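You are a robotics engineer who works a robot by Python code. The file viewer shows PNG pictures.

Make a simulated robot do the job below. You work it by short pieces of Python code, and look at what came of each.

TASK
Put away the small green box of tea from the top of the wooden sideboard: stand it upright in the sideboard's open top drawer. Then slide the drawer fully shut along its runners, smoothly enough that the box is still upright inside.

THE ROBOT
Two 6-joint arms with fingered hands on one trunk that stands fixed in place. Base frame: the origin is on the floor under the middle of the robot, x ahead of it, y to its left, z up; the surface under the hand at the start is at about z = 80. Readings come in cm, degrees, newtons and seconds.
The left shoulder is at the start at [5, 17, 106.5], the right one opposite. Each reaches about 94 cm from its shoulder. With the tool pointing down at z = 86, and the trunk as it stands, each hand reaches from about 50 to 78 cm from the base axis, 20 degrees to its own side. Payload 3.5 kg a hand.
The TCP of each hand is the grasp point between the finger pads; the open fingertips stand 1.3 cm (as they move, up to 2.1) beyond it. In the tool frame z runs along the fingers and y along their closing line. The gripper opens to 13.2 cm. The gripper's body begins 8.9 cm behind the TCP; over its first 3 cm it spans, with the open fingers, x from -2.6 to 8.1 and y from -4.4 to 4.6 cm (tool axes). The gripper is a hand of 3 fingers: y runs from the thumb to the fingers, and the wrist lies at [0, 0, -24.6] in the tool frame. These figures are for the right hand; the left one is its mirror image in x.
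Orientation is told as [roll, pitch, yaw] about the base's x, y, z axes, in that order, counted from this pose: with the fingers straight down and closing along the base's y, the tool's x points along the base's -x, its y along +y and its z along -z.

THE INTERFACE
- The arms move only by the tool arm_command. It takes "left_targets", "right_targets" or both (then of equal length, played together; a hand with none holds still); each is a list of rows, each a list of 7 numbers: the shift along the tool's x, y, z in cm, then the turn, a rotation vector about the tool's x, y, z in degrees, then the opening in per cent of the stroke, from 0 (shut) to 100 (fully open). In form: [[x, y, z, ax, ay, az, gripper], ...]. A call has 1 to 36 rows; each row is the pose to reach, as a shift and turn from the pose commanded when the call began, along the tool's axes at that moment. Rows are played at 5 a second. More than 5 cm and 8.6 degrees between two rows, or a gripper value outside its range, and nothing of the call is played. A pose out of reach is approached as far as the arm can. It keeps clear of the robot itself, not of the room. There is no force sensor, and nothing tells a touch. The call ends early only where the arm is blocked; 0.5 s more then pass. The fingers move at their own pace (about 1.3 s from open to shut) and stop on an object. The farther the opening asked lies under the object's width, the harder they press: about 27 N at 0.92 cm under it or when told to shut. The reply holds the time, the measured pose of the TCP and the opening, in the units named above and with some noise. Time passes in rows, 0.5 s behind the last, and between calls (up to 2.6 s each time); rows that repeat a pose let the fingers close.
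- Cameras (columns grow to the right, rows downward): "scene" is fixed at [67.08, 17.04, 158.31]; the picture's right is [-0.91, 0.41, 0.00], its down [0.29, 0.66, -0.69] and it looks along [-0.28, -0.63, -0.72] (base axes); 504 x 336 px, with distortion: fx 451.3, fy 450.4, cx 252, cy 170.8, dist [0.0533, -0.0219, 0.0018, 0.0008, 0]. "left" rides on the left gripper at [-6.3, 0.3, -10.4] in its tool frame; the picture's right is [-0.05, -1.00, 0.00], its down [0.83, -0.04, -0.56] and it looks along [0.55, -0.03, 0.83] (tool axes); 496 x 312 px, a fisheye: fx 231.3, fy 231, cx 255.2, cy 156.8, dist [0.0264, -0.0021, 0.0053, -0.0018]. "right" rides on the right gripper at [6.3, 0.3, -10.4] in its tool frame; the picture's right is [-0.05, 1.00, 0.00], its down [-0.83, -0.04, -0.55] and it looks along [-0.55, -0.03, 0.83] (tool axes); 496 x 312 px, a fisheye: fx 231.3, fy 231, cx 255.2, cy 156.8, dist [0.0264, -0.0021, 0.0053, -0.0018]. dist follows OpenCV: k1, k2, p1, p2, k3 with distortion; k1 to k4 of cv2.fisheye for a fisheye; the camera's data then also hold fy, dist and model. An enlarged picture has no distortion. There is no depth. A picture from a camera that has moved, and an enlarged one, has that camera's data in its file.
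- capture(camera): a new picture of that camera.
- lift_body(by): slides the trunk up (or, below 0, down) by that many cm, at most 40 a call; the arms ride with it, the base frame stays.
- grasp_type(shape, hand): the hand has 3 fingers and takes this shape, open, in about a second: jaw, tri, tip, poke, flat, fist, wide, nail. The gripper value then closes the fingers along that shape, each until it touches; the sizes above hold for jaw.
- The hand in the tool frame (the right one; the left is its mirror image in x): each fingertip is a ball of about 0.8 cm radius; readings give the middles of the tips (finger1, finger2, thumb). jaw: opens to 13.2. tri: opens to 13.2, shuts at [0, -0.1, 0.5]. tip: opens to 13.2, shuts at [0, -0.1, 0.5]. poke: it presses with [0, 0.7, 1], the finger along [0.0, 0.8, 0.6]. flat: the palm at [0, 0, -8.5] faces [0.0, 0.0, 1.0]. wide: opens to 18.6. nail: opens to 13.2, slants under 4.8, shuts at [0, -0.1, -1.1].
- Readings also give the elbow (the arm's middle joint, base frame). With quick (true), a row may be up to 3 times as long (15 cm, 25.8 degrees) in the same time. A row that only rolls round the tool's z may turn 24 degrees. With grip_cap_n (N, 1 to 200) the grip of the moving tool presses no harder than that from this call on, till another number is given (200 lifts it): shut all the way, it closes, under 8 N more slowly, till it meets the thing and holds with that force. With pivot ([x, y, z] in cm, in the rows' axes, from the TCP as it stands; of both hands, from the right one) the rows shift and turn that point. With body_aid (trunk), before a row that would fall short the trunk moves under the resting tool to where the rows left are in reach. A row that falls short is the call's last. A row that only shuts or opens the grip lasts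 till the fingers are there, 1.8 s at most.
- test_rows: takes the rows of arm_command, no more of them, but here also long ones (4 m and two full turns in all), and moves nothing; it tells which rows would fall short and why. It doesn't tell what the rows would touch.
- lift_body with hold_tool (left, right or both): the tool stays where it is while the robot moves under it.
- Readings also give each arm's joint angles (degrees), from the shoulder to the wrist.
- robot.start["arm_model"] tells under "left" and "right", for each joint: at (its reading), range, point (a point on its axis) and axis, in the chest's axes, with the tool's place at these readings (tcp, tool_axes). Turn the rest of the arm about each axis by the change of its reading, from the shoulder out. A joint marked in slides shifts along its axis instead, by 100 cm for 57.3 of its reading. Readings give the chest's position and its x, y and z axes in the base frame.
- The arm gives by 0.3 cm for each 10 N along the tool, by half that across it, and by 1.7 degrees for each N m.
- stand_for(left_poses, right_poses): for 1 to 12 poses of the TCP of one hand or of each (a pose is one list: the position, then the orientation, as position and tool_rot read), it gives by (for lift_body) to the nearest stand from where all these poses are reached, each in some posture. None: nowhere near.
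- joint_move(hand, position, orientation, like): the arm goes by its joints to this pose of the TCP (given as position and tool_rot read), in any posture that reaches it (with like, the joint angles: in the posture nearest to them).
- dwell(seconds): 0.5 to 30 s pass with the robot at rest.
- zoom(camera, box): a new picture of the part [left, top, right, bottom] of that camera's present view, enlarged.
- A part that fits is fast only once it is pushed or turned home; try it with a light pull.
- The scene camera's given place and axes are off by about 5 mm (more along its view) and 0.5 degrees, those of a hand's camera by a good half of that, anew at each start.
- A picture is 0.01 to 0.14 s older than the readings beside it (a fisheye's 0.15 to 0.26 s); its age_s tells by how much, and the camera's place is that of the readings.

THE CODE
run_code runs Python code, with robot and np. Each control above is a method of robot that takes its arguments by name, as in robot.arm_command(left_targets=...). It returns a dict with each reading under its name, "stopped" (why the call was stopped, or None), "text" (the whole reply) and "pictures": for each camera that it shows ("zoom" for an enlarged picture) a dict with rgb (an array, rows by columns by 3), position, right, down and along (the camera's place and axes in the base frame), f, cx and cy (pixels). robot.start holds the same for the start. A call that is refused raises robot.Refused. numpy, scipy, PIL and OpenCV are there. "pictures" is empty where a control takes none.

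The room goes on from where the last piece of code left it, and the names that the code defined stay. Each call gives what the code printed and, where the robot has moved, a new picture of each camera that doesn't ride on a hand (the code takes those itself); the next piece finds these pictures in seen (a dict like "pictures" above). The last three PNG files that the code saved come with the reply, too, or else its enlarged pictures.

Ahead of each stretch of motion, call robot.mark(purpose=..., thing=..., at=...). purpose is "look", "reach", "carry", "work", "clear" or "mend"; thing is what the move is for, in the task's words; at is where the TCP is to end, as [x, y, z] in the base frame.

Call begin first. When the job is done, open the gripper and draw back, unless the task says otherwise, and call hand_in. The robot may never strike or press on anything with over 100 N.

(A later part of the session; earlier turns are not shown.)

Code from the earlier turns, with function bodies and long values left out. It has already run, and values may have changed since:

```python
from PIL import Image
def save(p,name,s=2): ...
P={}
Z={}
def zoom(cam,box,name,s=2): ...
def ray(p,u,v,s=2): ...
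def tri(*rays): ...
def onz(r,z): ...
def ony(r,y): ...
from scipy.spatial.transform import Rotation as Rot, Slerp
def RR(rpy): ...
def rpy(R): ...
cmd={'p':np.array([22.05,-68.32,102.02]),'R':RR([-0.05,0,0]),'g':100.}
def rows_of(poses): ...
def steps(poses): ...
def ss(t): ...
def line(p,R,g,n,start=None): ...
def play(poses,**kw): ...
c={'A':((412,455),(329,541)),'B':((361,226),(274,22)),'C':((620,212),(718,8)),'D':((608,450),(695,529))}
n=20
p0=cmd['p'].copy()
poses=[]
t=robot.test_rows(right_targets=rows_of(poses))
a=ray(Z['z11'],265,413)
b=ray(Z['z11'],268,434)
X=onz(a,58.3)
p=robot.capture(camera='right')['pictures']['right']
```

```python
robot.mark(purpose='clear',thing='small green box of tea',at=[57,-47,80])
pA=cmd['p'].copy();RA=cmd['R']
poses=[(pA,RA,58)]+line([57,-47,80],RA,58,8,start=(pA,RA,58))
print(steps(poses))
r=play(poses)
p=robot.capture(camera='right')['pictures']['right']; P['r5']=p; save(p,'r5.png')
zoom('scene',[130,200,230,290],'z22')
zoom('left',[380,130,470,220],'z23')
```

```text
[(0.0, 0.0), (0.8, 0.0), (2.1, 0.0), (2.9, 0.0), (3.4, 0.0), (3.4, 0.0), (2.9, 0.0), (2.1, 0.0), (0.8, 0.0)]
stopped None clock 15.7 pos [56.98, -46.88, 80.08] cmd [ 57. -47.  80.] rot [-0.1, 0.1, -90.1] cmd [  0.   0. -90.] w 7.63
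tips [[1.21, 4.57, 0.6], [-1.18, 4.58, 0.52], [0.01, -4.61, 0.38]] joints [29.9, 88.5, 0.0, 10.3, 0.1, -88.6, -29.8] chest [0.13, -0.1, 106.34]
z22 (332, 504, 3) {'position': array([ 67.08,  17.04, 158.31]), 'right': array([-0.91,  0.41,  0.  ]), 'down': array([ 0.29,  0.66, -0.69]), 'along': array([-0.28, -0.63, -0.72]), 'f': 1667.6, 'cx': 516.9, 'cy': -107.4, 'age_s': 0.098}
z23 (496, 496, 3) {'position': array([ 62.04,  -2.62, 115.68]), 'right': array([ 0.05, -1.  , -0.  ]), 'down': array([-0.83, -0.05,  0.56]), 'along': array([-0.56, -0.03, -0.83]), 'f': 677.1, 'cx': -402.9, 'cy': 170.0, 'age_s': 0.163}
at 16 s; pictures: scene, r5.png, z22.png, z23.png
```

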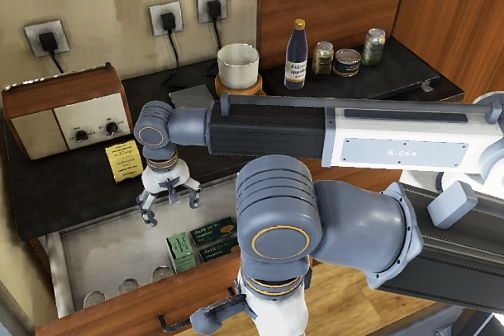

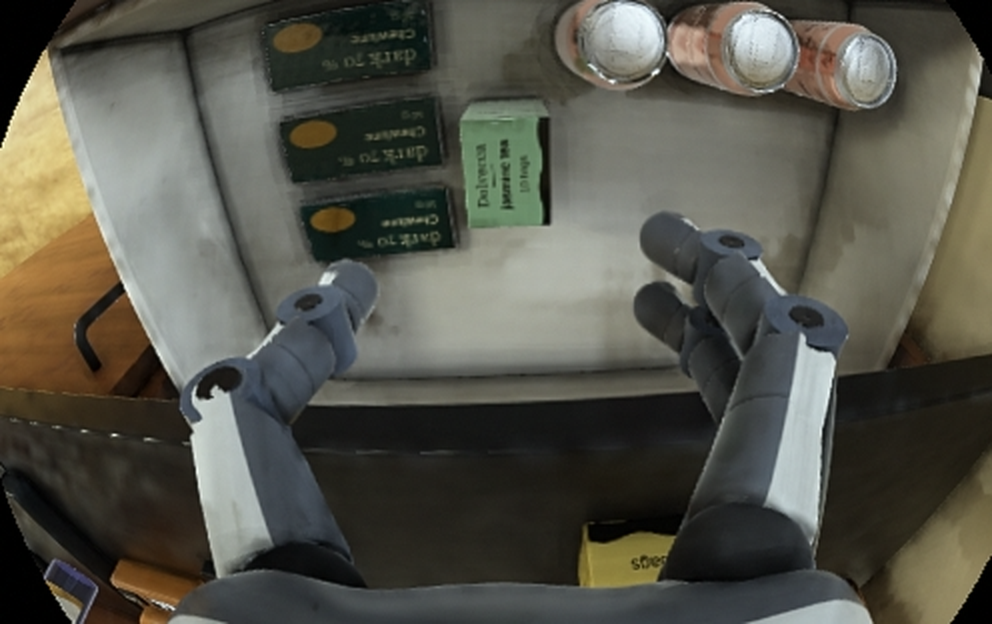

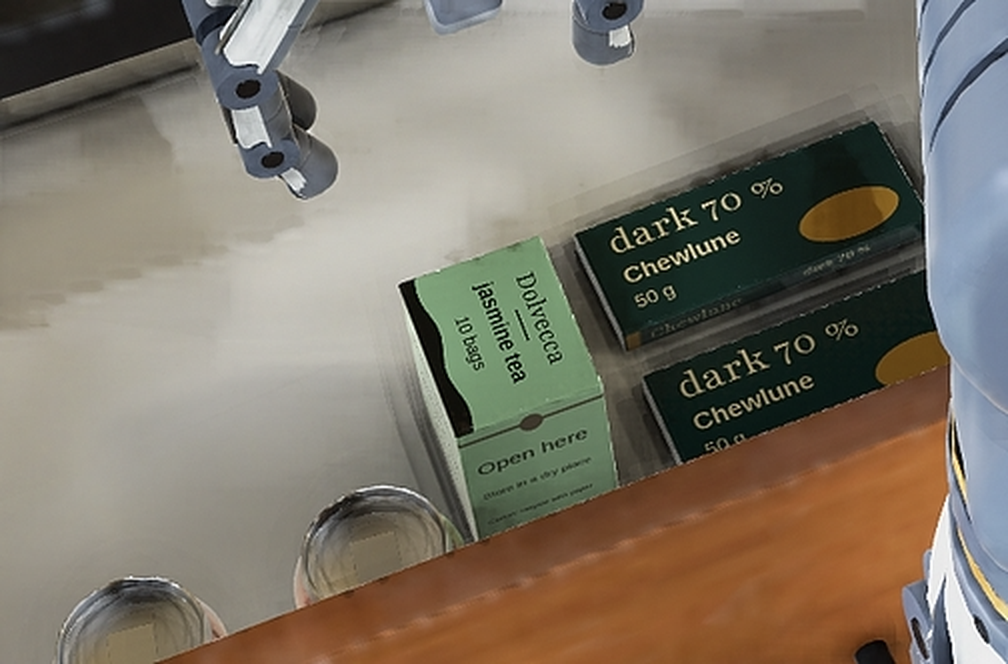

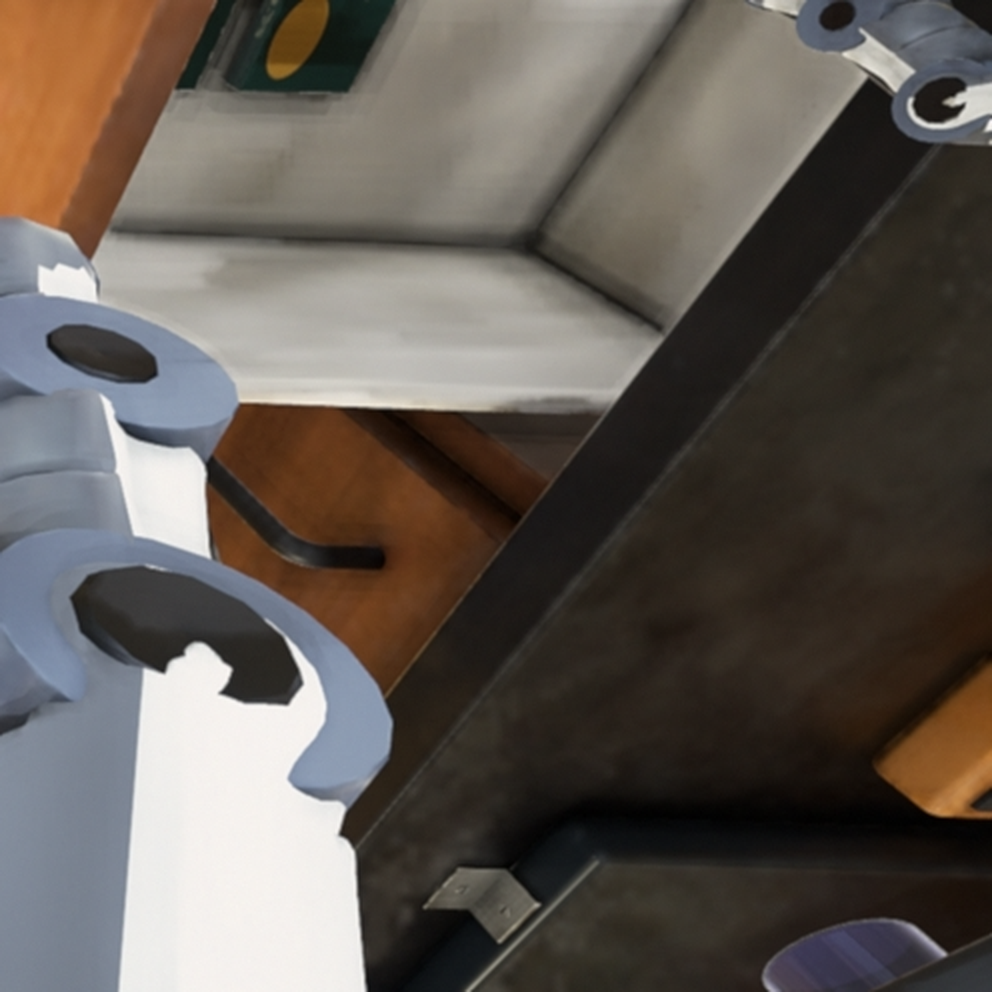

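```python
print('door handle mount',tri(ray(P['r5'],96,368),ray(Z['z23'],384,557)))
zoom('right',[20,130,110,220],'z24')
zoom('right',[425,140,496,210],'z25')
```

```text
door handle mount (array([ 23.56, -57.38,  70.81]), [0.31, 0.31])
z24 (496, 496, 3) {'position': array([ 57.36, -40.58,  90.61]), 'right': array([ 1.  , -0.05, -0.  ]), 'down': array([-0.04, -0.83,  0.55]), 'along': array([-0.03, -0.55, -0.83]), 'f': 573.1, 'cx': 907.2, 'cy': 175.9, 'age_s': 0.18}
z25 (496, 496, 3) {'position': array([ 57.36, -40.58,  90.61]), 'right': array([ 1.  , -0.05, -0.  ]), 'down': array([-0.04, -0.83,  0.55]), 'along': array([-0.03, -0.55, -0.83]), 'f': 653.7, 'cx': -579.5, 'cy': 165.6, 'age_s': 0.18}
at 16 s; pictures: z24.png, z25.png
```

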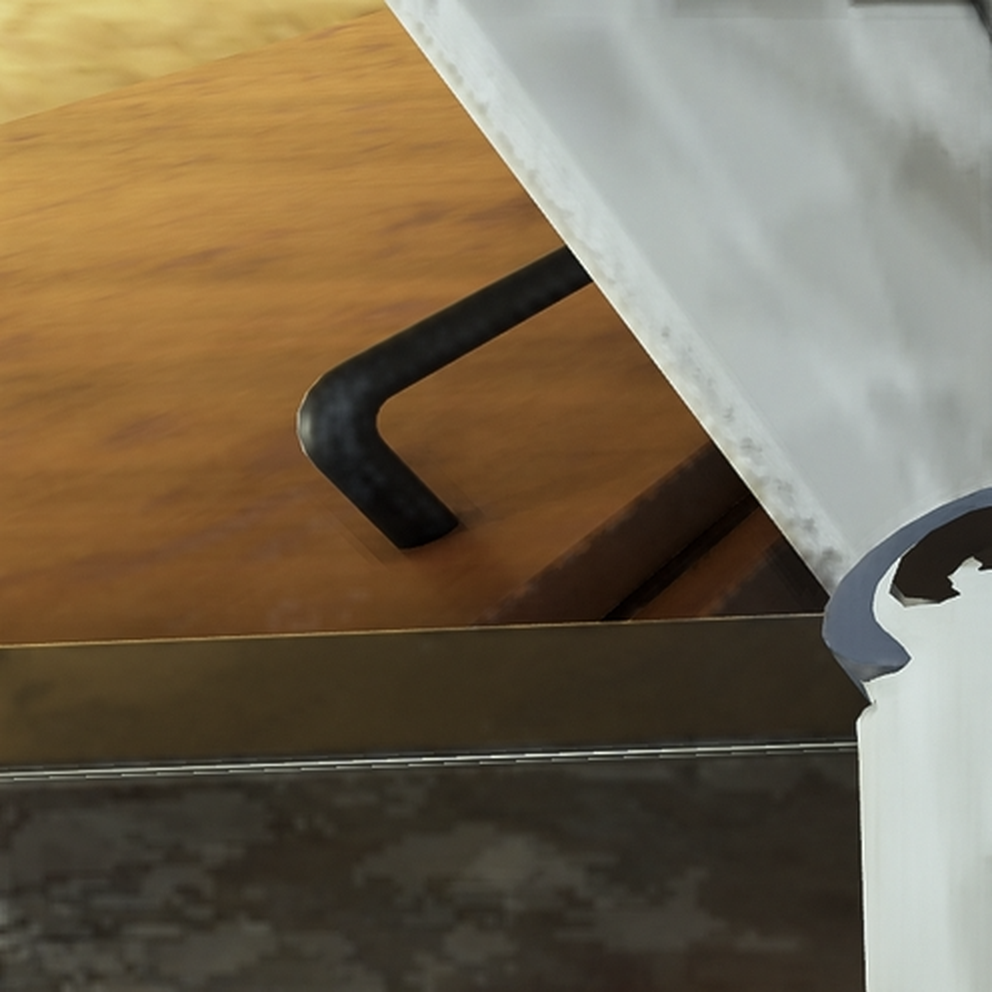

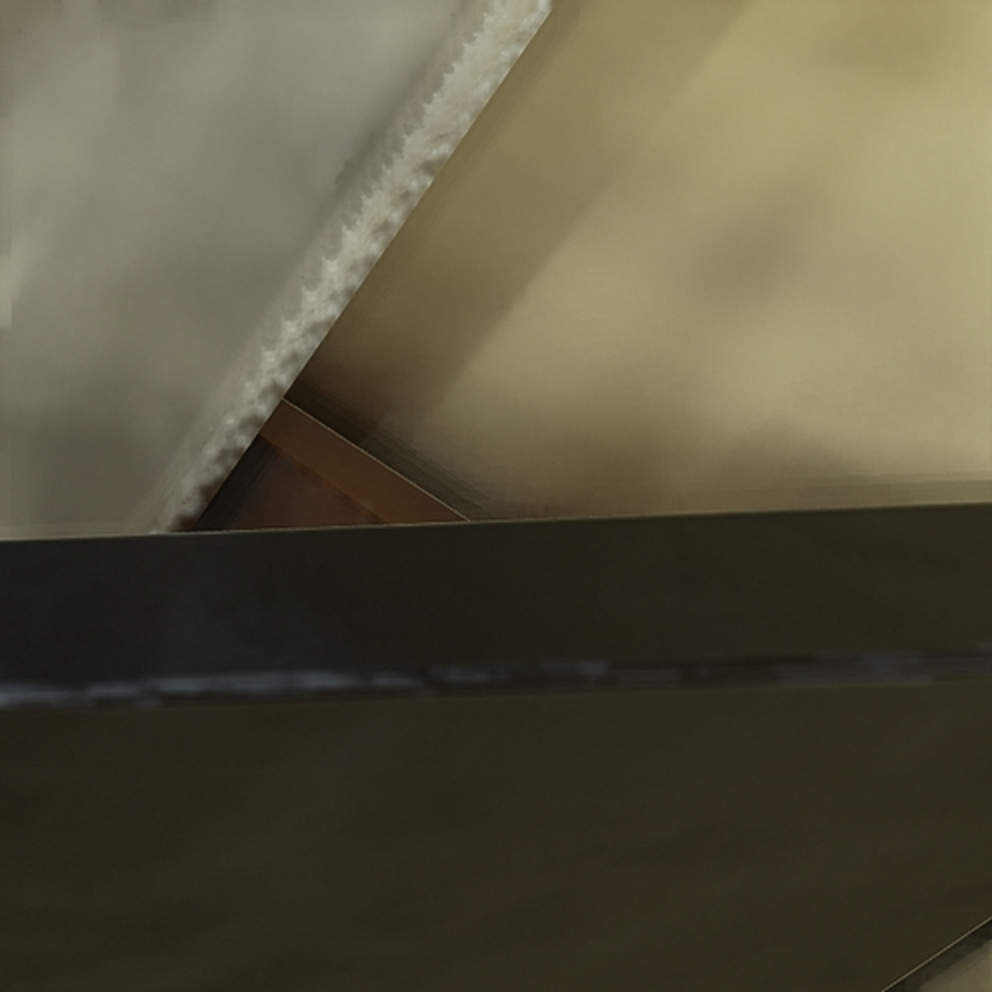

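```python
def onx(r,x):
    o,d=r; return o+d*(x-o[0])/d[0]
print('door edge',onx(ray(Z['z24'],495,612),27.9),onx(ray(Z['z24'],700,445),27.9),'carcass',onx(ray(Z['z25'],465,518),88.0),onx(ray(Z['z25'],285,400),88.0))
print('mount',tri(ray(Z['z24'],428,530),ray(Z['z23'],382,557)))
def Rt(th): return Rot.from_euler('x',-th,degrees=True).as_matrix()@RR([0,0,-90])
B=np.array([[57,-47,80],[57.3,-42,82.5],[58,-24.5,85],[58,-28.3,71]],float)
n=16;poses=[]
for i in range(1,n+1):
    t=i/n;u=ss(t)
    p=(1-u)**3*B[0]+3*u*(1-u)**2*B[1]+3*u*u*(1-u)*B[2]+u**3*B[3]
    th=60*ss(i/11)
    poses.append((p,Rt(th),58*(1-ss(i/9))))
    w=p-24.6*Rt(th)[:,2]; cam=p+Rt(th)@np.array([8.1,0,-8.9]); tip=p+Rt(th)@np.array([1.2,0,0.5])
    print(p,round(th),'wrist',w,round(np.linalg.norm(w-np.array([55.8,-10.5,104.5])),1),'cam',cam,'tip',tip)
print(steps(poses))
t=robot.test_rows(right_targets=rows_of(poses)); print(t['text'])
```

```text
door edge [ 27.9  -57.34  73.17] [ 27.9  -57.15  67.59] carcass [ 88.   -59.4   71.31] [ 88.   -59.38  67.48]
mount (array([ 23.47, -57.42,  70.68]), [0.33, 0.33])
[ 57.01 -46.83  80.08] 1 wrist [ 57.01 -46.23 104.68] 35.7 cam [ 57.01 -38.51  88.78] tip [ 57.01 -45.64  79.56]
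[ 57.04 -46.29  80.32] 5 wrist [ 57.04 -44.05 104.82] 33.6 cam [ 57.04 -37.41  88.45] tip [ 57.04 -45.14  79.71]
[ 57.09 -45.32  80.68] 11 wrist [ 57.09 -40.65 104.83] 30.2 cam [ 57.09 -35.68  87.88] tip [ 57.09 -44.24  79.96]
[ 57.17 -43.87  81.11] 18 wrist [ 57.17 -36.25 104.5 ] 25.8 cam [ 57.17 -33.41  87.06] tip [ 57.17 -42.88  80.26]
[ 57.26 -41.93  81.53] 26 wrist [ 57.26 -31.17 103.66] 20.7 cam [ 57.26 -30.75  86.  ] tip [ 57.26 -41.06  80.56]
[ 57.37 -39.57  81.85] 34 wrist [ 57.37 -25.79 102.23] 15.5 cam [ 57.37 -27.87  84.68] tip [ 57.37 -38.86  80.76]
[ 57.49 -36.97  81.94] 42 wrist [ 57.49 -20.52 100.23] 11.0 cam [ 57.49 -25.    83.14] tip [ 57.49 -36.41  80.77]
[ 57.61 -34.35  81.69] 49 wrist [ 57.61 -15.77  97.81] 8.7 cam [ 57.61 -22.32  81.4 ] tip [ 57.61 -33.94  80.45]
[ 57.73 -31.96  81.  ] 55 wrist [ 57.73 -11.87  95.19] 9.6 cam [ 57.73 -20.02  79.52] tip [ 57.73 -31.68  79.74]
[ 57.82 -30.02  79.86] 59 wrist [57.82 -9.02 92.67] 12.1 cam [ 57.82 -18.2   77.58] tip [ 57.82 -29.82  78.57]
[ 57.9  -28.67  78.28] 60 wrist [57.9  -7.37 90.58] 14.4 cam [ 57.9  -16.91  75.72] tip [ 57.9 -28.5  77. ]
[ 57.95 -27.95  76.42] 60 wrist [57.95 -6.65 88.72] 16.4 cam [ 57.95 -16.19  73.85] tip [ 57.95 -27.78  75.13]
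[ 57.98 -27.77  74.47] 60 wrist [57.98 -6.46 86.77] 18.3 cam [ 57.98 -16.01  71.9 ] tip [ 57.98 -27.6   73.18]
[ 58.   -27.93  72.71] 60 wrist [58.   -6.62 85.01] 20.0 cam [ 58.   -16.17  70.15] tip [ 58.   -27.76  71.43]
[ 58.   -28.18  71.47] 60 wrist [58.   -6.88 83.77] 21.2 cam [ 58.   -16.42  68.9 ] tip [ 58.   -28.01  70.18]
[ 58.  -28.3  71. ] 60 wrist [58.  -7.  83.3] 21.6 cam [ 58.   -16.54  68.44] tip [ 58.   -28.13  69.71]
[(0.2, 1.4), (0.6, 3.8), (1.0, 5.7), (1.5, 7.1), (2.0, 7.9), (2.4, 8.2), (2.6, 7.9), (2.6, 7.1), (2.5, 5.7), (2.3, 3.8), (2.1, 1.4), (2.0, 0.0), (2.0, 0.0), (1.8, 0.0), (1.3, 0.0), (0.5, 0.0)]
every row is in reach
right fingertips at the last pose, as now bent (base frame): [[62.6, -28.0, 69.9], [62.6, -29.2, 72.0], [53.3, -28.5, 71.0]]
at 16 s; pictures: scene
```

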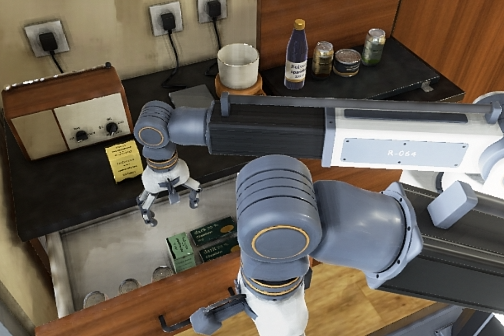

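```python
B=np.array([[57,-47,80],[57.3,-42,81.5],[58,-24.5,85],[58,-28.3,71]],float)
n=18;poses=[]
for i in range(1,n+1):
    t=i/n;u=ss((t-0.14)/0.86)
    p=(1-u)**3*B[0]+3*u*(1-u)**2*B[1]+3*u*u*(1-u)*B[2]+u**3*B[3]
    th=62*ss(i/11.2)
    poses.append((p,Rt(th),58*(1-ss(i/9))))
    w=p-24.6*Rt(th)[:,2]; cam=p+Rt(th)@np.array([8.1,0,-8.9]); tip=p+Rt(th)@np.array([1.2,0,0.5])
    print(p,round(th),round(np.linalg.norm(w-np.array([55.8,-10.5,104.5])),1),'cam',cam,'tip',tip)
print(steps(poses))
t=robot.test_rows(right_targets=rows_of(poses)); print(t['text'])
if 'every row is in reach' in t['text']:
    robot.mark(purpose='reach',thing="sideboard's open top drawer",at=[58,-28.3,71])
    r=play(poses,grip_cap_n=27)
    p=robot.capture(camera='right')['pictures']['right']; P['r6']=p; save(p,'r6.png')
    zoom('scene',[100,200,300,336],'z26')
    zoom('left',[300,20,460,180],'z27')
```

```text
[ 57. -47.  80.] 1 35.9 cam [ 57.   -38.69  88.7 ] tip [ 57.   -45.81  79.47]
[ 57. -47.  80.] 5 34.3 cam [ 57.   -38.12  88.13] tip [ 57.   -45.85  79.39]
[ 57.   -46.96  80.01] 11 31.8 cam [ 57.   -37.31  87.21] tip [ 57.   -45.87  79.29]
[ 57.02 -46.59  80.12] 18 28.5 cam [ 57.02 -36.13  86.07] tip [ 57.02 -45.61  79.27]
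[ 57.07 -45.8   80.33] 26 24.6 cam [ 57.07 -34.62  84.77] tip [ 57.07 -44.94  79.36]
[ 57.13 -44.52  80.64] 34 20.5 cam [ 57.13 -32.81  83.42] tip [ 57.13 -43.81  79.55]
[ 57.22 -42.7   81.  ] 42 16.6 cam [ 57.22 -30.72  82.11] tip [ 57.22 -42.15  79.82]
[ 57.33 -40.4   81.33] 50 13.4 cam [ 57.33 -28.37  80.9 ] tip [ 57.33 -40.    80.09]
[ 57.45 -37.77  81.51] 56 11.6 cam [ 57.45 -25.85  79.82] tip [ 57.45 -37.51  80.23]
[ 57.58 -35.04  81.4 ] 60 11.4 cam [ 57.58 -23.28  78.83] tip [ 57.58 -34.87  80.11]
[ 57.7  -32.49  80.89] 62 12.2 cam [ 57.7  -20.82  77.93] tip [ 57.7  -32.37  79.6 ]
[ 57.81 -30.37  79.9 ] 62 13.3 cam [ 57.81 -18.71  76.93] tip [ 57.81 -30.24  78.61]
[ 57.89 -28.85  78.44] 62 15.0 cam [ 57.89 -17.19  75.46] tip [ 57.89 -28.73  77.14]
[ 57.95 -28.01  76.61] 62 17.0 cam [ 57.95 -16.35  73.64] tip [ 57.95 -27.89  75.32]
[ 57.98 -27.76  74.63] 62 19.0 cam [ 57.98 -16.1   71.66] tip [ 57.98 -27.64  73.34]
[ 58.   -27.91  72.81] 62 20.7 cam [ 58.   -16.25  69.84] tip [ 58.   -27.79  71.52]
[ 58.   -28.17  71.5 ] 62 21.9 cam [ 58.   -16.51  68.52] tip [ 58.   -28.05  70.2 ]
[ 58.  -28.3  71. ] 62 22.4 cam [ 58.   -16.64  68.03] tip [ 58.   -28.18  69.71]
[(0.0, 1.4), (0.0, 3.8), (0.0, 5.7), (0.4, 7.1), (0.8, 8.0), (1.3, 8.3), (1.9, 8.1), (2.3, 7.3), (2.6, 6.1), (2.7, 4.3), (2.6, 1.9), (2.3, 0.1), (2.1, 0.0), (2.0, 0.0), (2.0, 0.0), (1.8, 0.0), (1.3, 0.0), (0.5, 0.0)]
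every row is in reach
right fingertips at the last pose, as now bent (base frame): [[62.6, -28.0, 69.9], [62.6, -29.1, 72.0], [53.3, -28.5, 71.0]]
stopped stopped in row 18 (right hand): the arm was blocked; the commanded pose is now the measured one clock 19.7 pos [57.9, -28.61, 73.48] cmd [ 58.  -28.3  71. ] rot [1.4, -59.7, -90.2] cmd [ -0. -62. -90.] w 0.0
tips [[1.23, 0.1, 0.4], [-1.14, 0.34, 0.24], [0.03, -0.06, 0.11]] joints [-10.7, 69.0, 0.0, 8.6, -58.5, -87.2, 23.5] chest [0.05, -0.18, 106.45]
z26 (332, 504, 3) {'position': array([ 67.08,  17.04, 158.31]), 'right': array([-0.91,  0.41,  0.  ]), 'down': array([ 0.29,  0.66, -0.69]), 'along': array([-0.28, -0.63, -0.72]), 'f': 1108.6, 'cx': 378.8, 'cy': -71.2, 'age_s': 0.05}
z27 (496, 496, 3) {'position': array([ 62.02,  -2.75, 115.78]), 'right': array([ 0.05, -1.  , -0.  ]), 'down': array([-0.83, -0.04,  0.56]), 'along': array([-0.56, -0.03, -0.83]), 'f': 412.9, 'cx': -81.3, 'cy': 413.1, 'age_s': 0.185}
at 21 s; pictures: scene, r6.png, z26.png, z27.png
```

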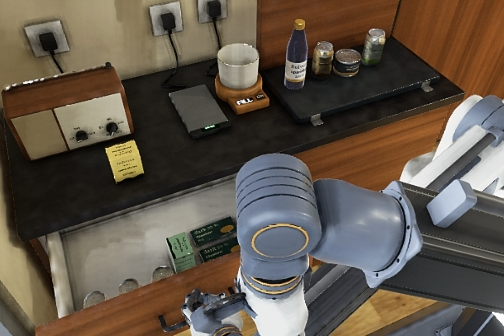

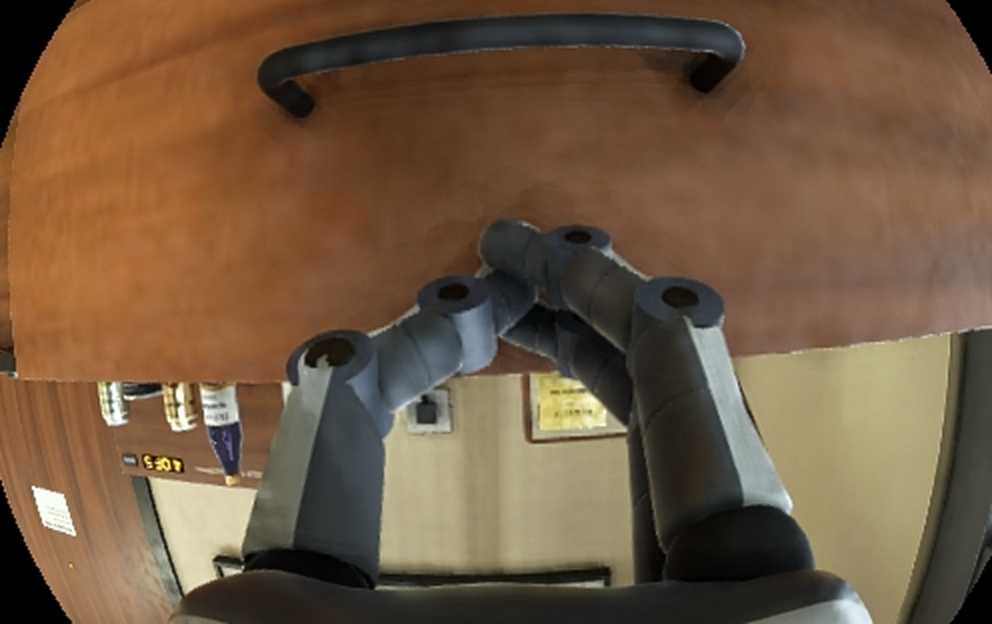

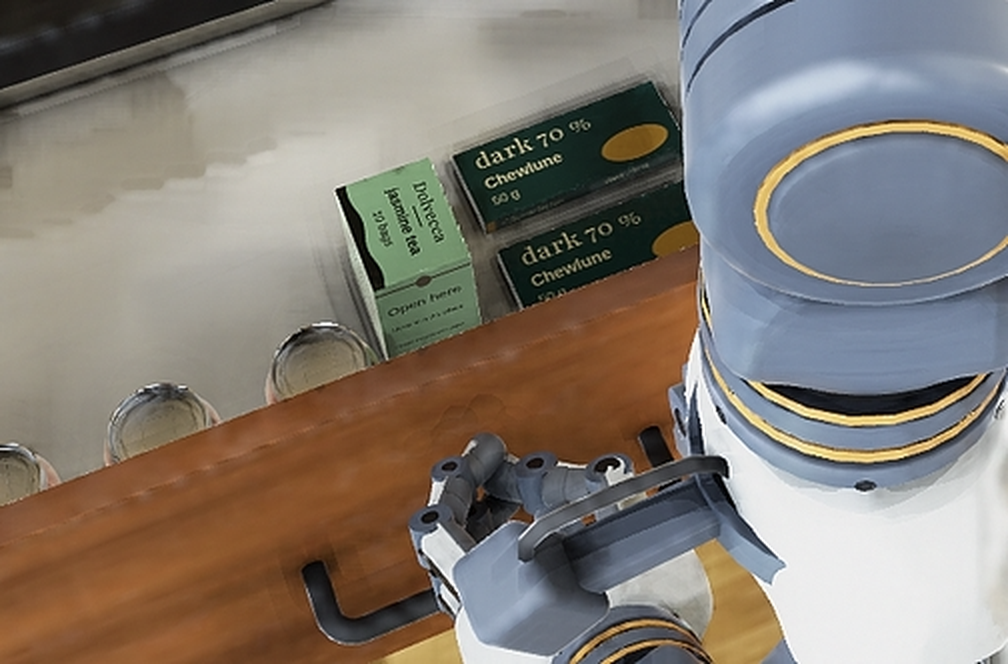

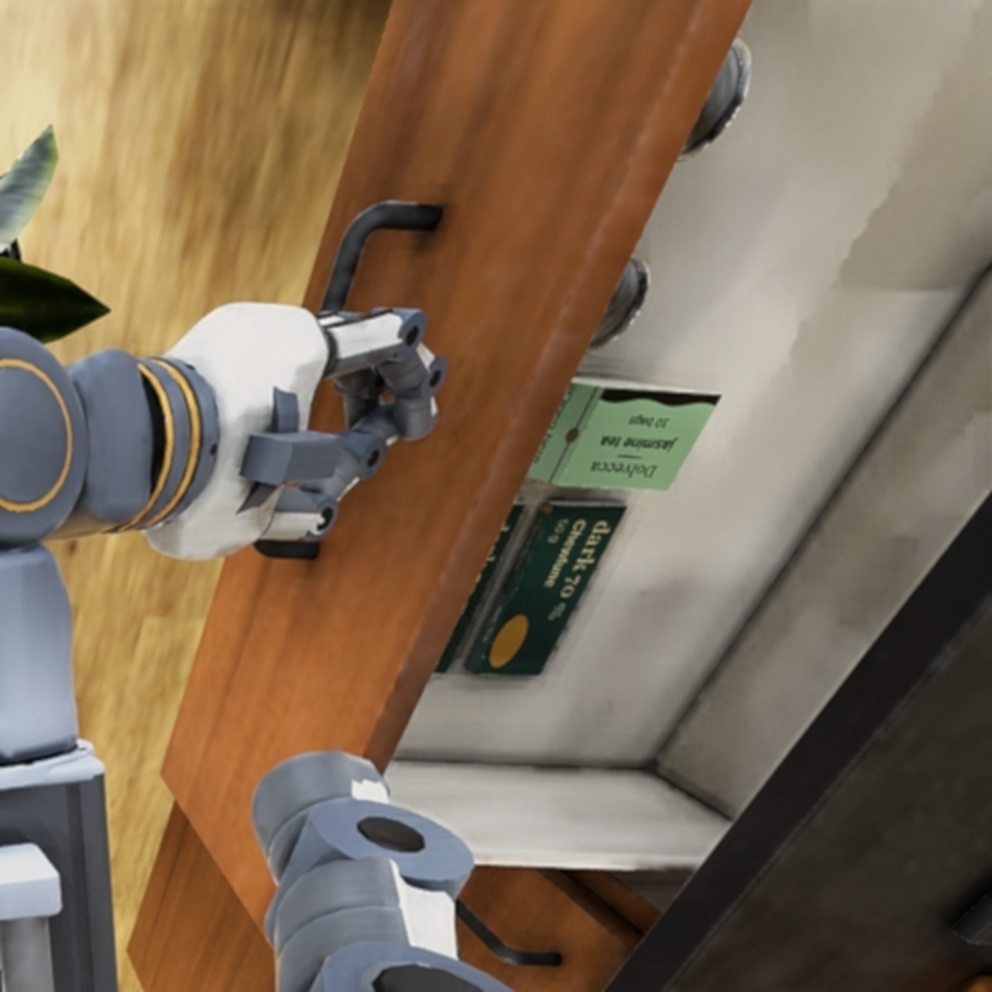

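```python
print(r['text'])
for c in ['scene','left']:
    p=robot.capture(camera=c)['pictures'][c]; P[c+'2']=p; save(p,c+'2.png',3 if c=='scene' else 2)
zoom('scene',[330,70,504,336],'z28')
```

```text
clock: 19.7
left_position: [56.0, -3.06, 105.27]
left_tool_rot: [0.0, 0.1, 0.0]
left_width: 13.2
left_shape: jaw
left_fingertips: [[-1.21, 7.41, 0.47], [1.27, 7.43, 0.54], [-0.07, -7.5, 0.43]]
left_joint angles: [-21.5, 113.4, 0.0, 10.0, 0.0, -113.4, 111.5]
left_elbow: [47.44, 0.36, 126.54]
right_position: [57.9, -28.61, 73.48]
right_tool_rot: [1.4, -59.7, -90.2]
right_width: 0.0
right_shape: jaw
right_fingertips: [[1.23, 0.1, 0.4], [-1.14, 0.34, 0.24], [0.03, -0.06, 0.11]]
right_joint angles: [-10.7, 69.0, 0.0, 8.6, -58.5, -87.2, 23.5]
right_elbow: [47.96, -8.92, 89.49]
right joints allow a turn about the tool's z of: [140.0, -190.0]
trunk travel left (down, up): [-55.1, 15.9]
chest position: [0.05, -0.18, 106.45]
chest axes: [[1.0, 0.0001, -0.0009], [-0.0001, 1.0, 0.0008], [0.0009, -0.0008, 1.0]]
stopped in row 18 (right hand): the arm was blocked; the commanded pose is now the measured one
z28 (332, 504, 3) {'position': array([ 67.08,  17.04, 158.31]), 'right': array([-0.91,  0.41,  0.  ]), 'down': array([ 0.29,  0.66, -0.69]), 'along': array([-0.28, -0.63, -0.72]), 'f': 565.9, 'cx': 177.8, 'cy': 126.2, 'age_s': 0.098}
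at 24 s; pictures: scene2.png, left2.png, z28.png
```

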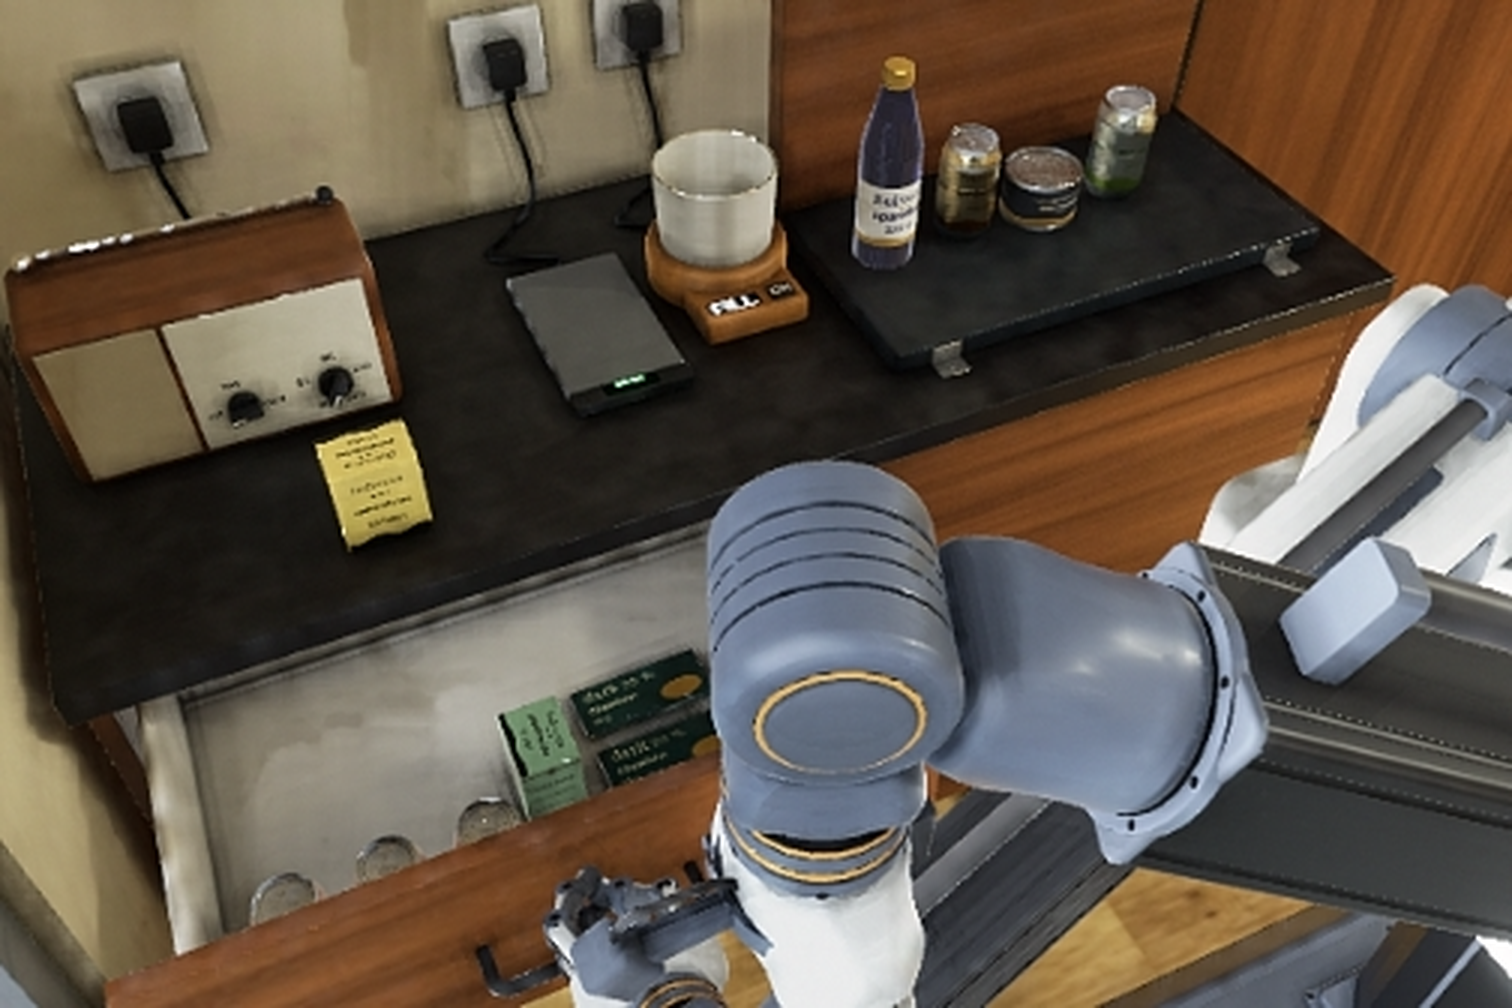

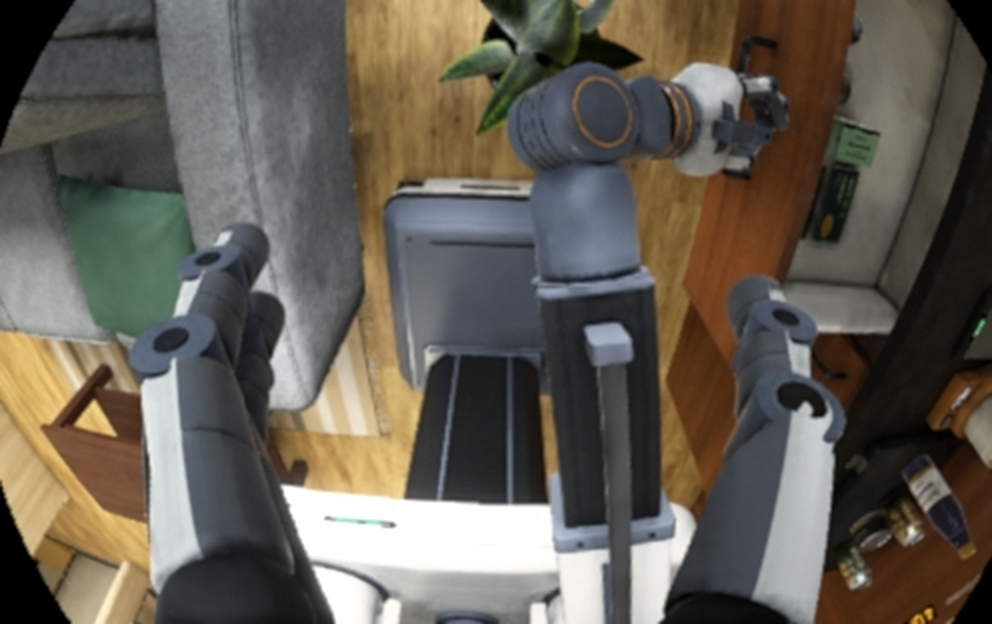

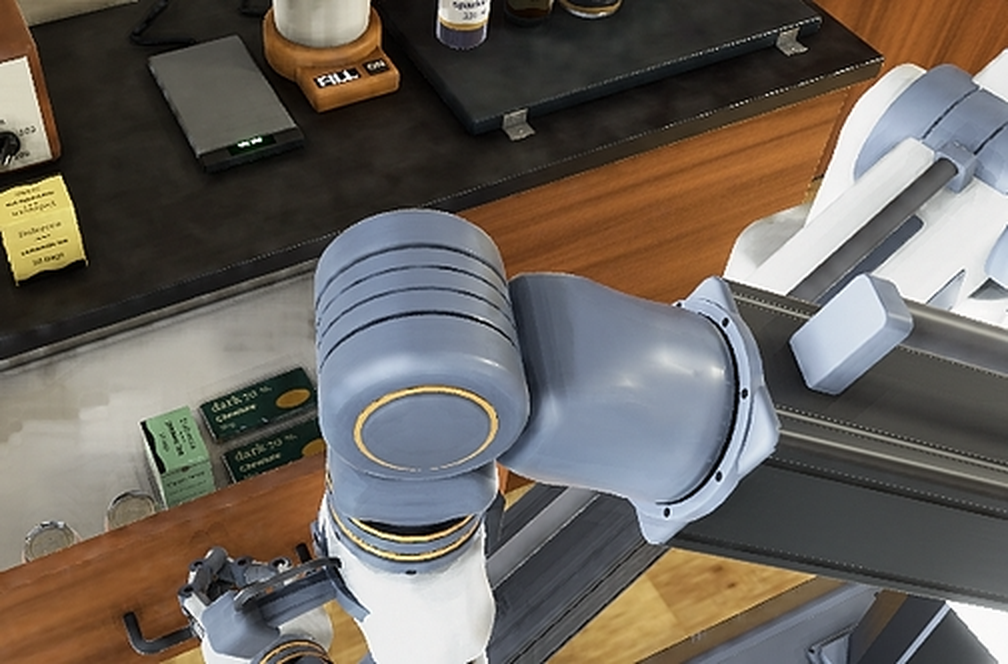

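```python
L0=P['left'];Rr0=P['right']
for nm,uv in {'tipA':(661,68),'tipB':(608,196),'tipC':(464,85),'tipD':(510,139),'tipE':(620,97),'tipF':(632,3)}.items():
    out=[]
    for nm2,rr in {'z15a':ray(Z['z15'],965,46),'z15b':ray(Z['z15'],678,48),'r0a':ray(Rr0,899,442),'r0b':ray(Rr0,932,363),'r0c':ray(Rr0,926,338),'r0d':ray(Rr0,875,428)}.items():
        X,e=tri(ray(L0,*uv),rr); out.append(f"{nm2}:{X}{e[0]}")
    print(nm,out)
for a in [(899,442),(932,363),(926,338),(875,428)]:
    print(a,tri(ray(Rr0,*a),ray(Z['z15'],965,46)),tri(ray(Rr0,*a),ray(Z['z15'],678,48)))
zoom('left',[200,0,340,110],'z29')
a=Image.fromarray(L0['rgb'][0:110,200:340]).resize((700,550),Image.LANCZOS);b=Image.fromarray(P['left2']['rgb'][0:110,200:340]).resize((700,550),Image.LANCZOS)
im=Image.new('RGB',(1400,550));im.paste(a,(0,0));im.paste(b,(700,0));im.save('cmp.png')
p=robot.capture(camera='right')['pictures']['right']; P['r7']=p; save(p,'r7.png')
print(p['position'])
```

```text
tipA ['z15a:[ 62.31 -18.66  69.23]1.93', 'z15b:[ 60.74 -19.72  62.61]0.23', 'r0a:[ 61.44 -14.07  81.06]0.49', 'r0b:[ 56.21 -12.32  77.01]5.42', 'r0c:[ 55.03 -12.84  74.16]6.57', 'r0d:[ 61.73 -15.7   77.01]1.01']
tipB ['z15a:[ 54.46 -18.15  74.6 ]8.2', 'z15b:[ 52.16 -18.93  68.7 ]7.53', 'r0a:[ 55.29 -13.94  83.4 ]5.25', 'r0b:[ 49.75 -11.98  77.85]0.32', 'r0c:[ 48.18 -12.34  74.84]0.34', 'r0d:[ 54.82 -15.52  80.07]6.25']
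tipC ['z15a:[63.53 -5.21 62.97]9.93', 'z15b:[62.09 -3.5  51.31]9.31', 'r0a:[62.81 -3.7  78.29]6.28', 'r0b:[57.75  1.27 69.66]0.44', 'r0c:[56.61  2.19 65.01]0.39', 'r0d:[63.14 -4.41 73.8 ]7.62']
tipD ['z15a:[ 58.92 -10.44  68.75]10.0', 'z15b:[ 56.83 -10.    60.03]9.48', 'r0a:[59.27 -7.54 80.71]6.47', 'r0b:[53.83 -3.79 73.21]1.14', 'r0c:[52.42 -3.42 69.25]0.46', 'r0d:[59.18 -8.63 76.81]7.73']
tipE ['z15a:[ 60.69 -16.62  68.85]4.47', 'z15b:[ 58.97 -17.34  61.55]3.1', 'r0a:[ 60.26 -12.54  80.78]2.38', 'r0b:[ 55.02 -10.44  75.77]3.38', 'r0c:[ 53.77 -10.76  72.62]4.39', 'r0d:[ 60.38 -14.02  76.77]3.13']
tipF ['z15a:[ 67.48 -15.14  64.66]0.31', 'z15b:[ 66.3  -15.92  56.85]1.9', 'r0a:[ 65.28 -11.16  79.2 ]0.55', 'r0b:[59.83 -9.13 75.41]6.95', 'r0c:[58.8  -9.48 72.42]8.3', 'r0d:[ 66.11 -12.53  74.58]0.12']
(899, 442) (array([ 39.66, -43.92,  97.53]), [2.49, 2.49]) (array([ 37.96, -45.61,  98.34]), [2.31, 2.31])
(932, 363) (array([ 29.6 , -53.34, 105.  ]), [4.91, 4.91]) (array([ 34.16, -46.82,  99.19]), [4.79, 4.79])
(926, 338) (array([ 25.93, -58.17, 108.69]), [5.3, 5.3]) (array([ 33.38, -47.36,  99.04]), [5.33, 5.33])
(875, 428) (array([ 45.57, -37.91,  90.89]), [1.96, 1.96]) (array([ 41.05, -42.58,  94.06]), [1.76, 1.76])
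z29 (496, 496, 3) {'position': array([ 62.03,  -2.74, 115.77]), 'right': array([ 0.05, -1.  , -0.  ]), 'down': array([-0.83, -0.04,  0.56]), 'along': array([-0.56, -0.03, -0.83]), 'f': 673.6, 'cx': 191.8, 'cy': 598.6, 'age_s': 0.165}
[ 57.85 -16.25  73.4 ]
at 27 s; pictures: z29.png, cmp.png, r7.png
```

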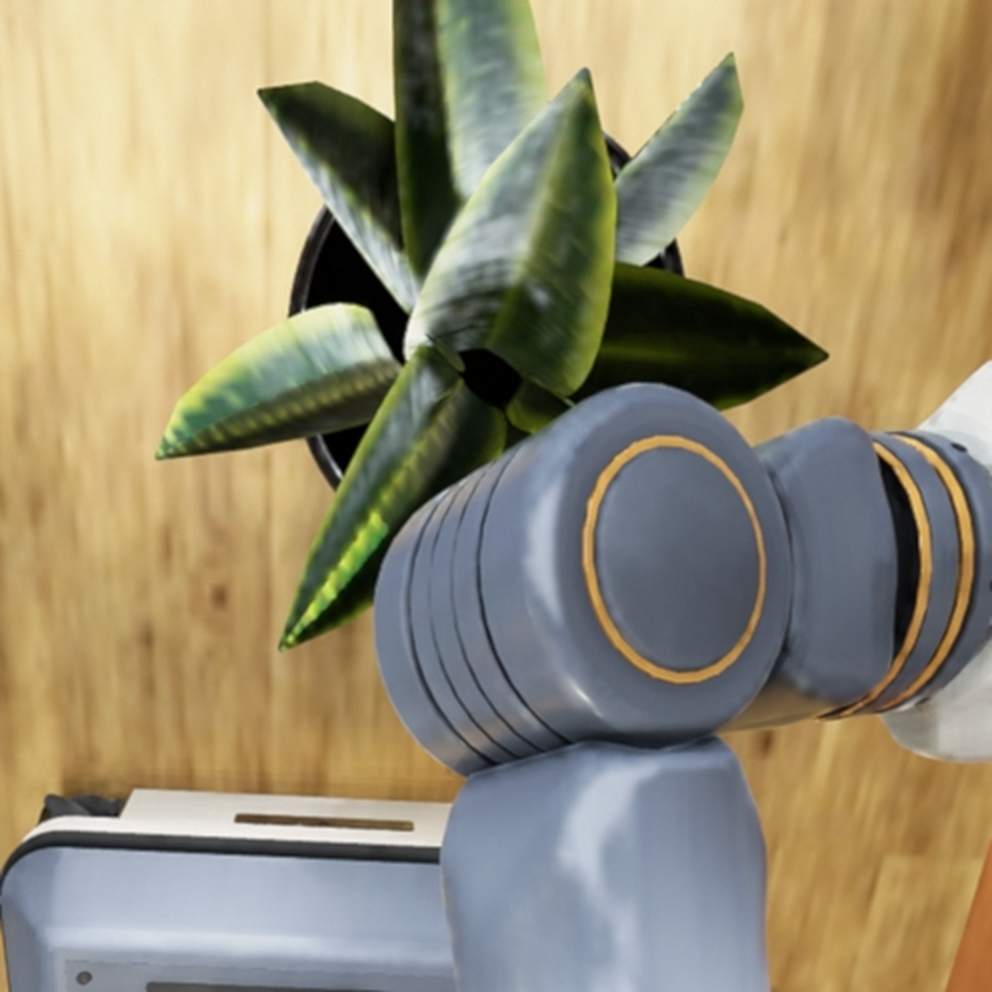

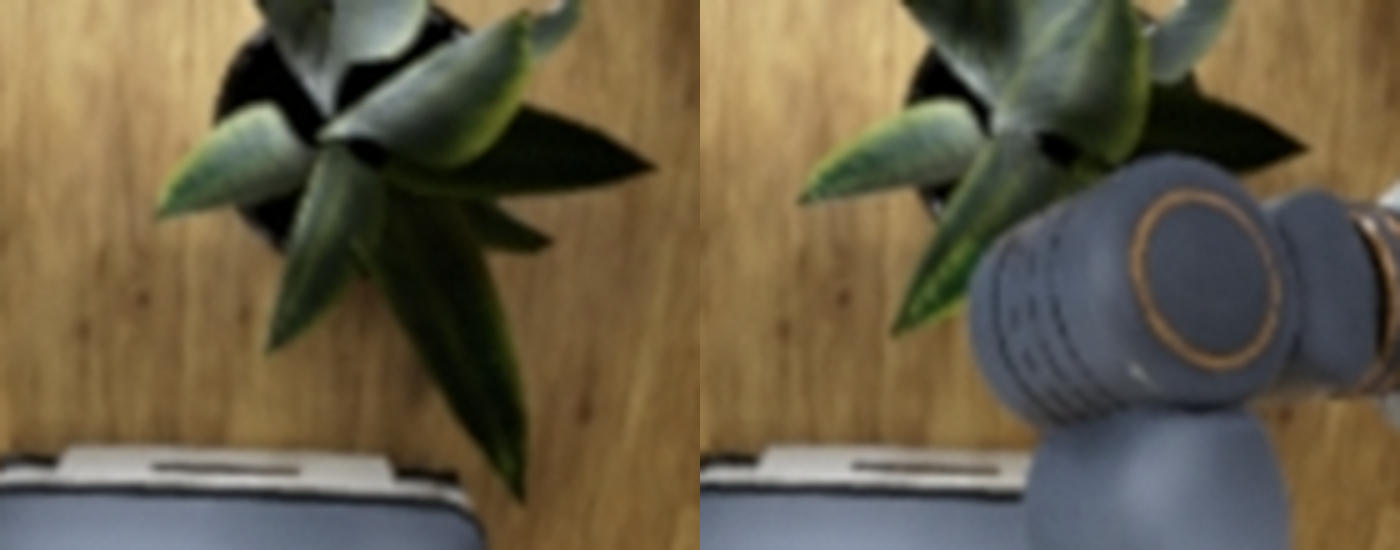

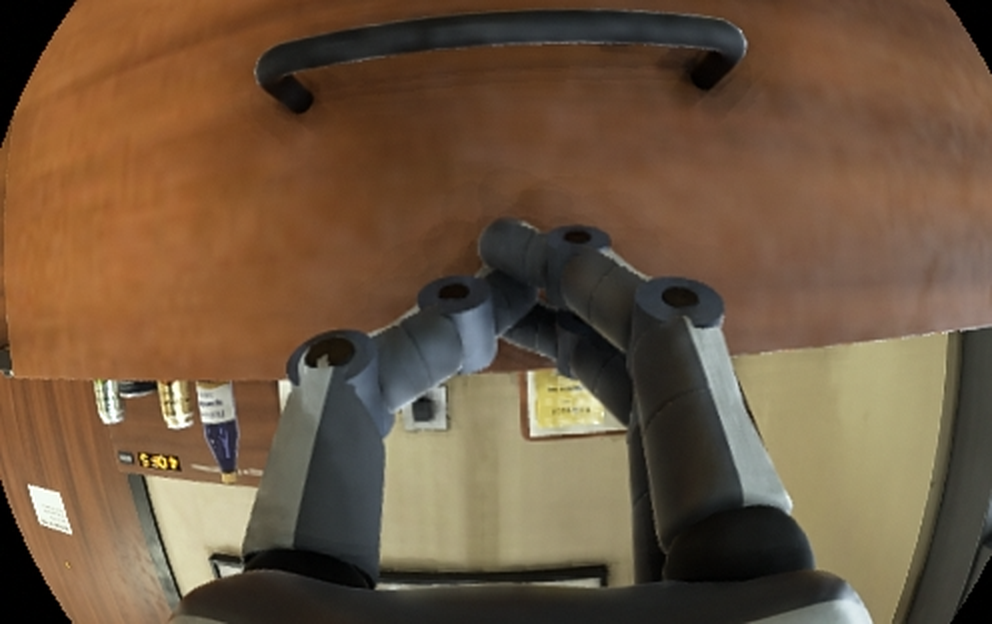

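```python
print(P['r6']['position'], tri(ray(L0,611,6),ray(Rr0,899,442)))
cmd['p']=np.array([57.9,-28.61,73.48]);cmd['R']=RR([1.4,-59.7,-90.2]);cmd['g']=0
poses=line([58,-29.0,74.0],Rt(20),0,12)
print(steps(poses))
for q in poses: print(q[0]+q[1]@np.array([6.3,0,-10.4]),end=' ')
t=robot.test_rows(right_targets=rows_of(poses)); print(t['text'])
if 'every row is in reach' in t['text']:
    robot.mark(purpose='mend',thing='potted plant touched by the hand',at=[58,-29,74])
    r=play(poses)
    p=robot.capture(camera='left')['pictures']['left']; P['left3']=p; save(p,'left3.png')
    zoom('left',[200,0,340,110],'z30')
    p=robot.capture(camera='right')['pictures']['right']; P['r8']=p; save(p,'r8.png')
```

```text
[ 57.84 -16.15  73.35] (array([ 65.39, -10.1 ,  78.65]), [0.08, 0.08])
[(0.0, 0.8), (0.0, 2.2), (0.1, 3.3), (0.1, 4.1), (0.1, 4.6), (0.1, 4.9), (0.1, 4.9), (0.1, 4.6), (0.1, 4.1), (0.1, 3.3), (0.0, 2.2), (0.0, 0.8)]
[ 57.69 -16.46  73.46] [ 57.71 -16.49  73.95] [ 57.73 -16.56  74.68] [ 57.76 -16.72  75.6 ] [ 57.79 -16.96  76.62] [ 57.83 -17.3   77.69] [ 57.87 -17.73  78.72] [ 57.91 -18.21  79.67] [ 57.95 -18.69  80.47] [ 57.97 -19.12  81.08] [ 57.99 -19.41  81.48] [ 58.   -19.52  81.62] every row is in reach
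right fingertips at the last pose, as now bent (base frame): [[58.2, -27.5, 73.2], [58.4, -29.7, 74.1], [58.1, -28.5, 73.9]]
stopped None clock 31.3 pos [57.99, -28.47, 74.13] cmd [ 58. -29.  74.] rot [-0.2, -20.6, -90.2] cmd [  0. -20. -90.] w 0.0
tips [[1.23, 0.1, 0.4], [-1.14, 0.34, 0.24], [0.03, -0.06, 0.11]] joints [2.9, 80.1, 0.0, 6.8, -20.9, -79.9, 0.9] chest [0.1, 0.12, 106.52]
z30 (496, 496, 3) {'position': array([ 62.06,  -2.71, 115.75]), 'right': array([ 0.05, -1.  , -0.  ]), 'down': array([-0.83, -0.04,  0.56]), 'along': array([-0.56, -0.03, -0.83]), 'f': 673.6, 'cx': 191.8, 'cy': 598.6, 'age_s': 0.165}
at 32 s; pictures: scene, left3.png, z30.png, r8.png
```

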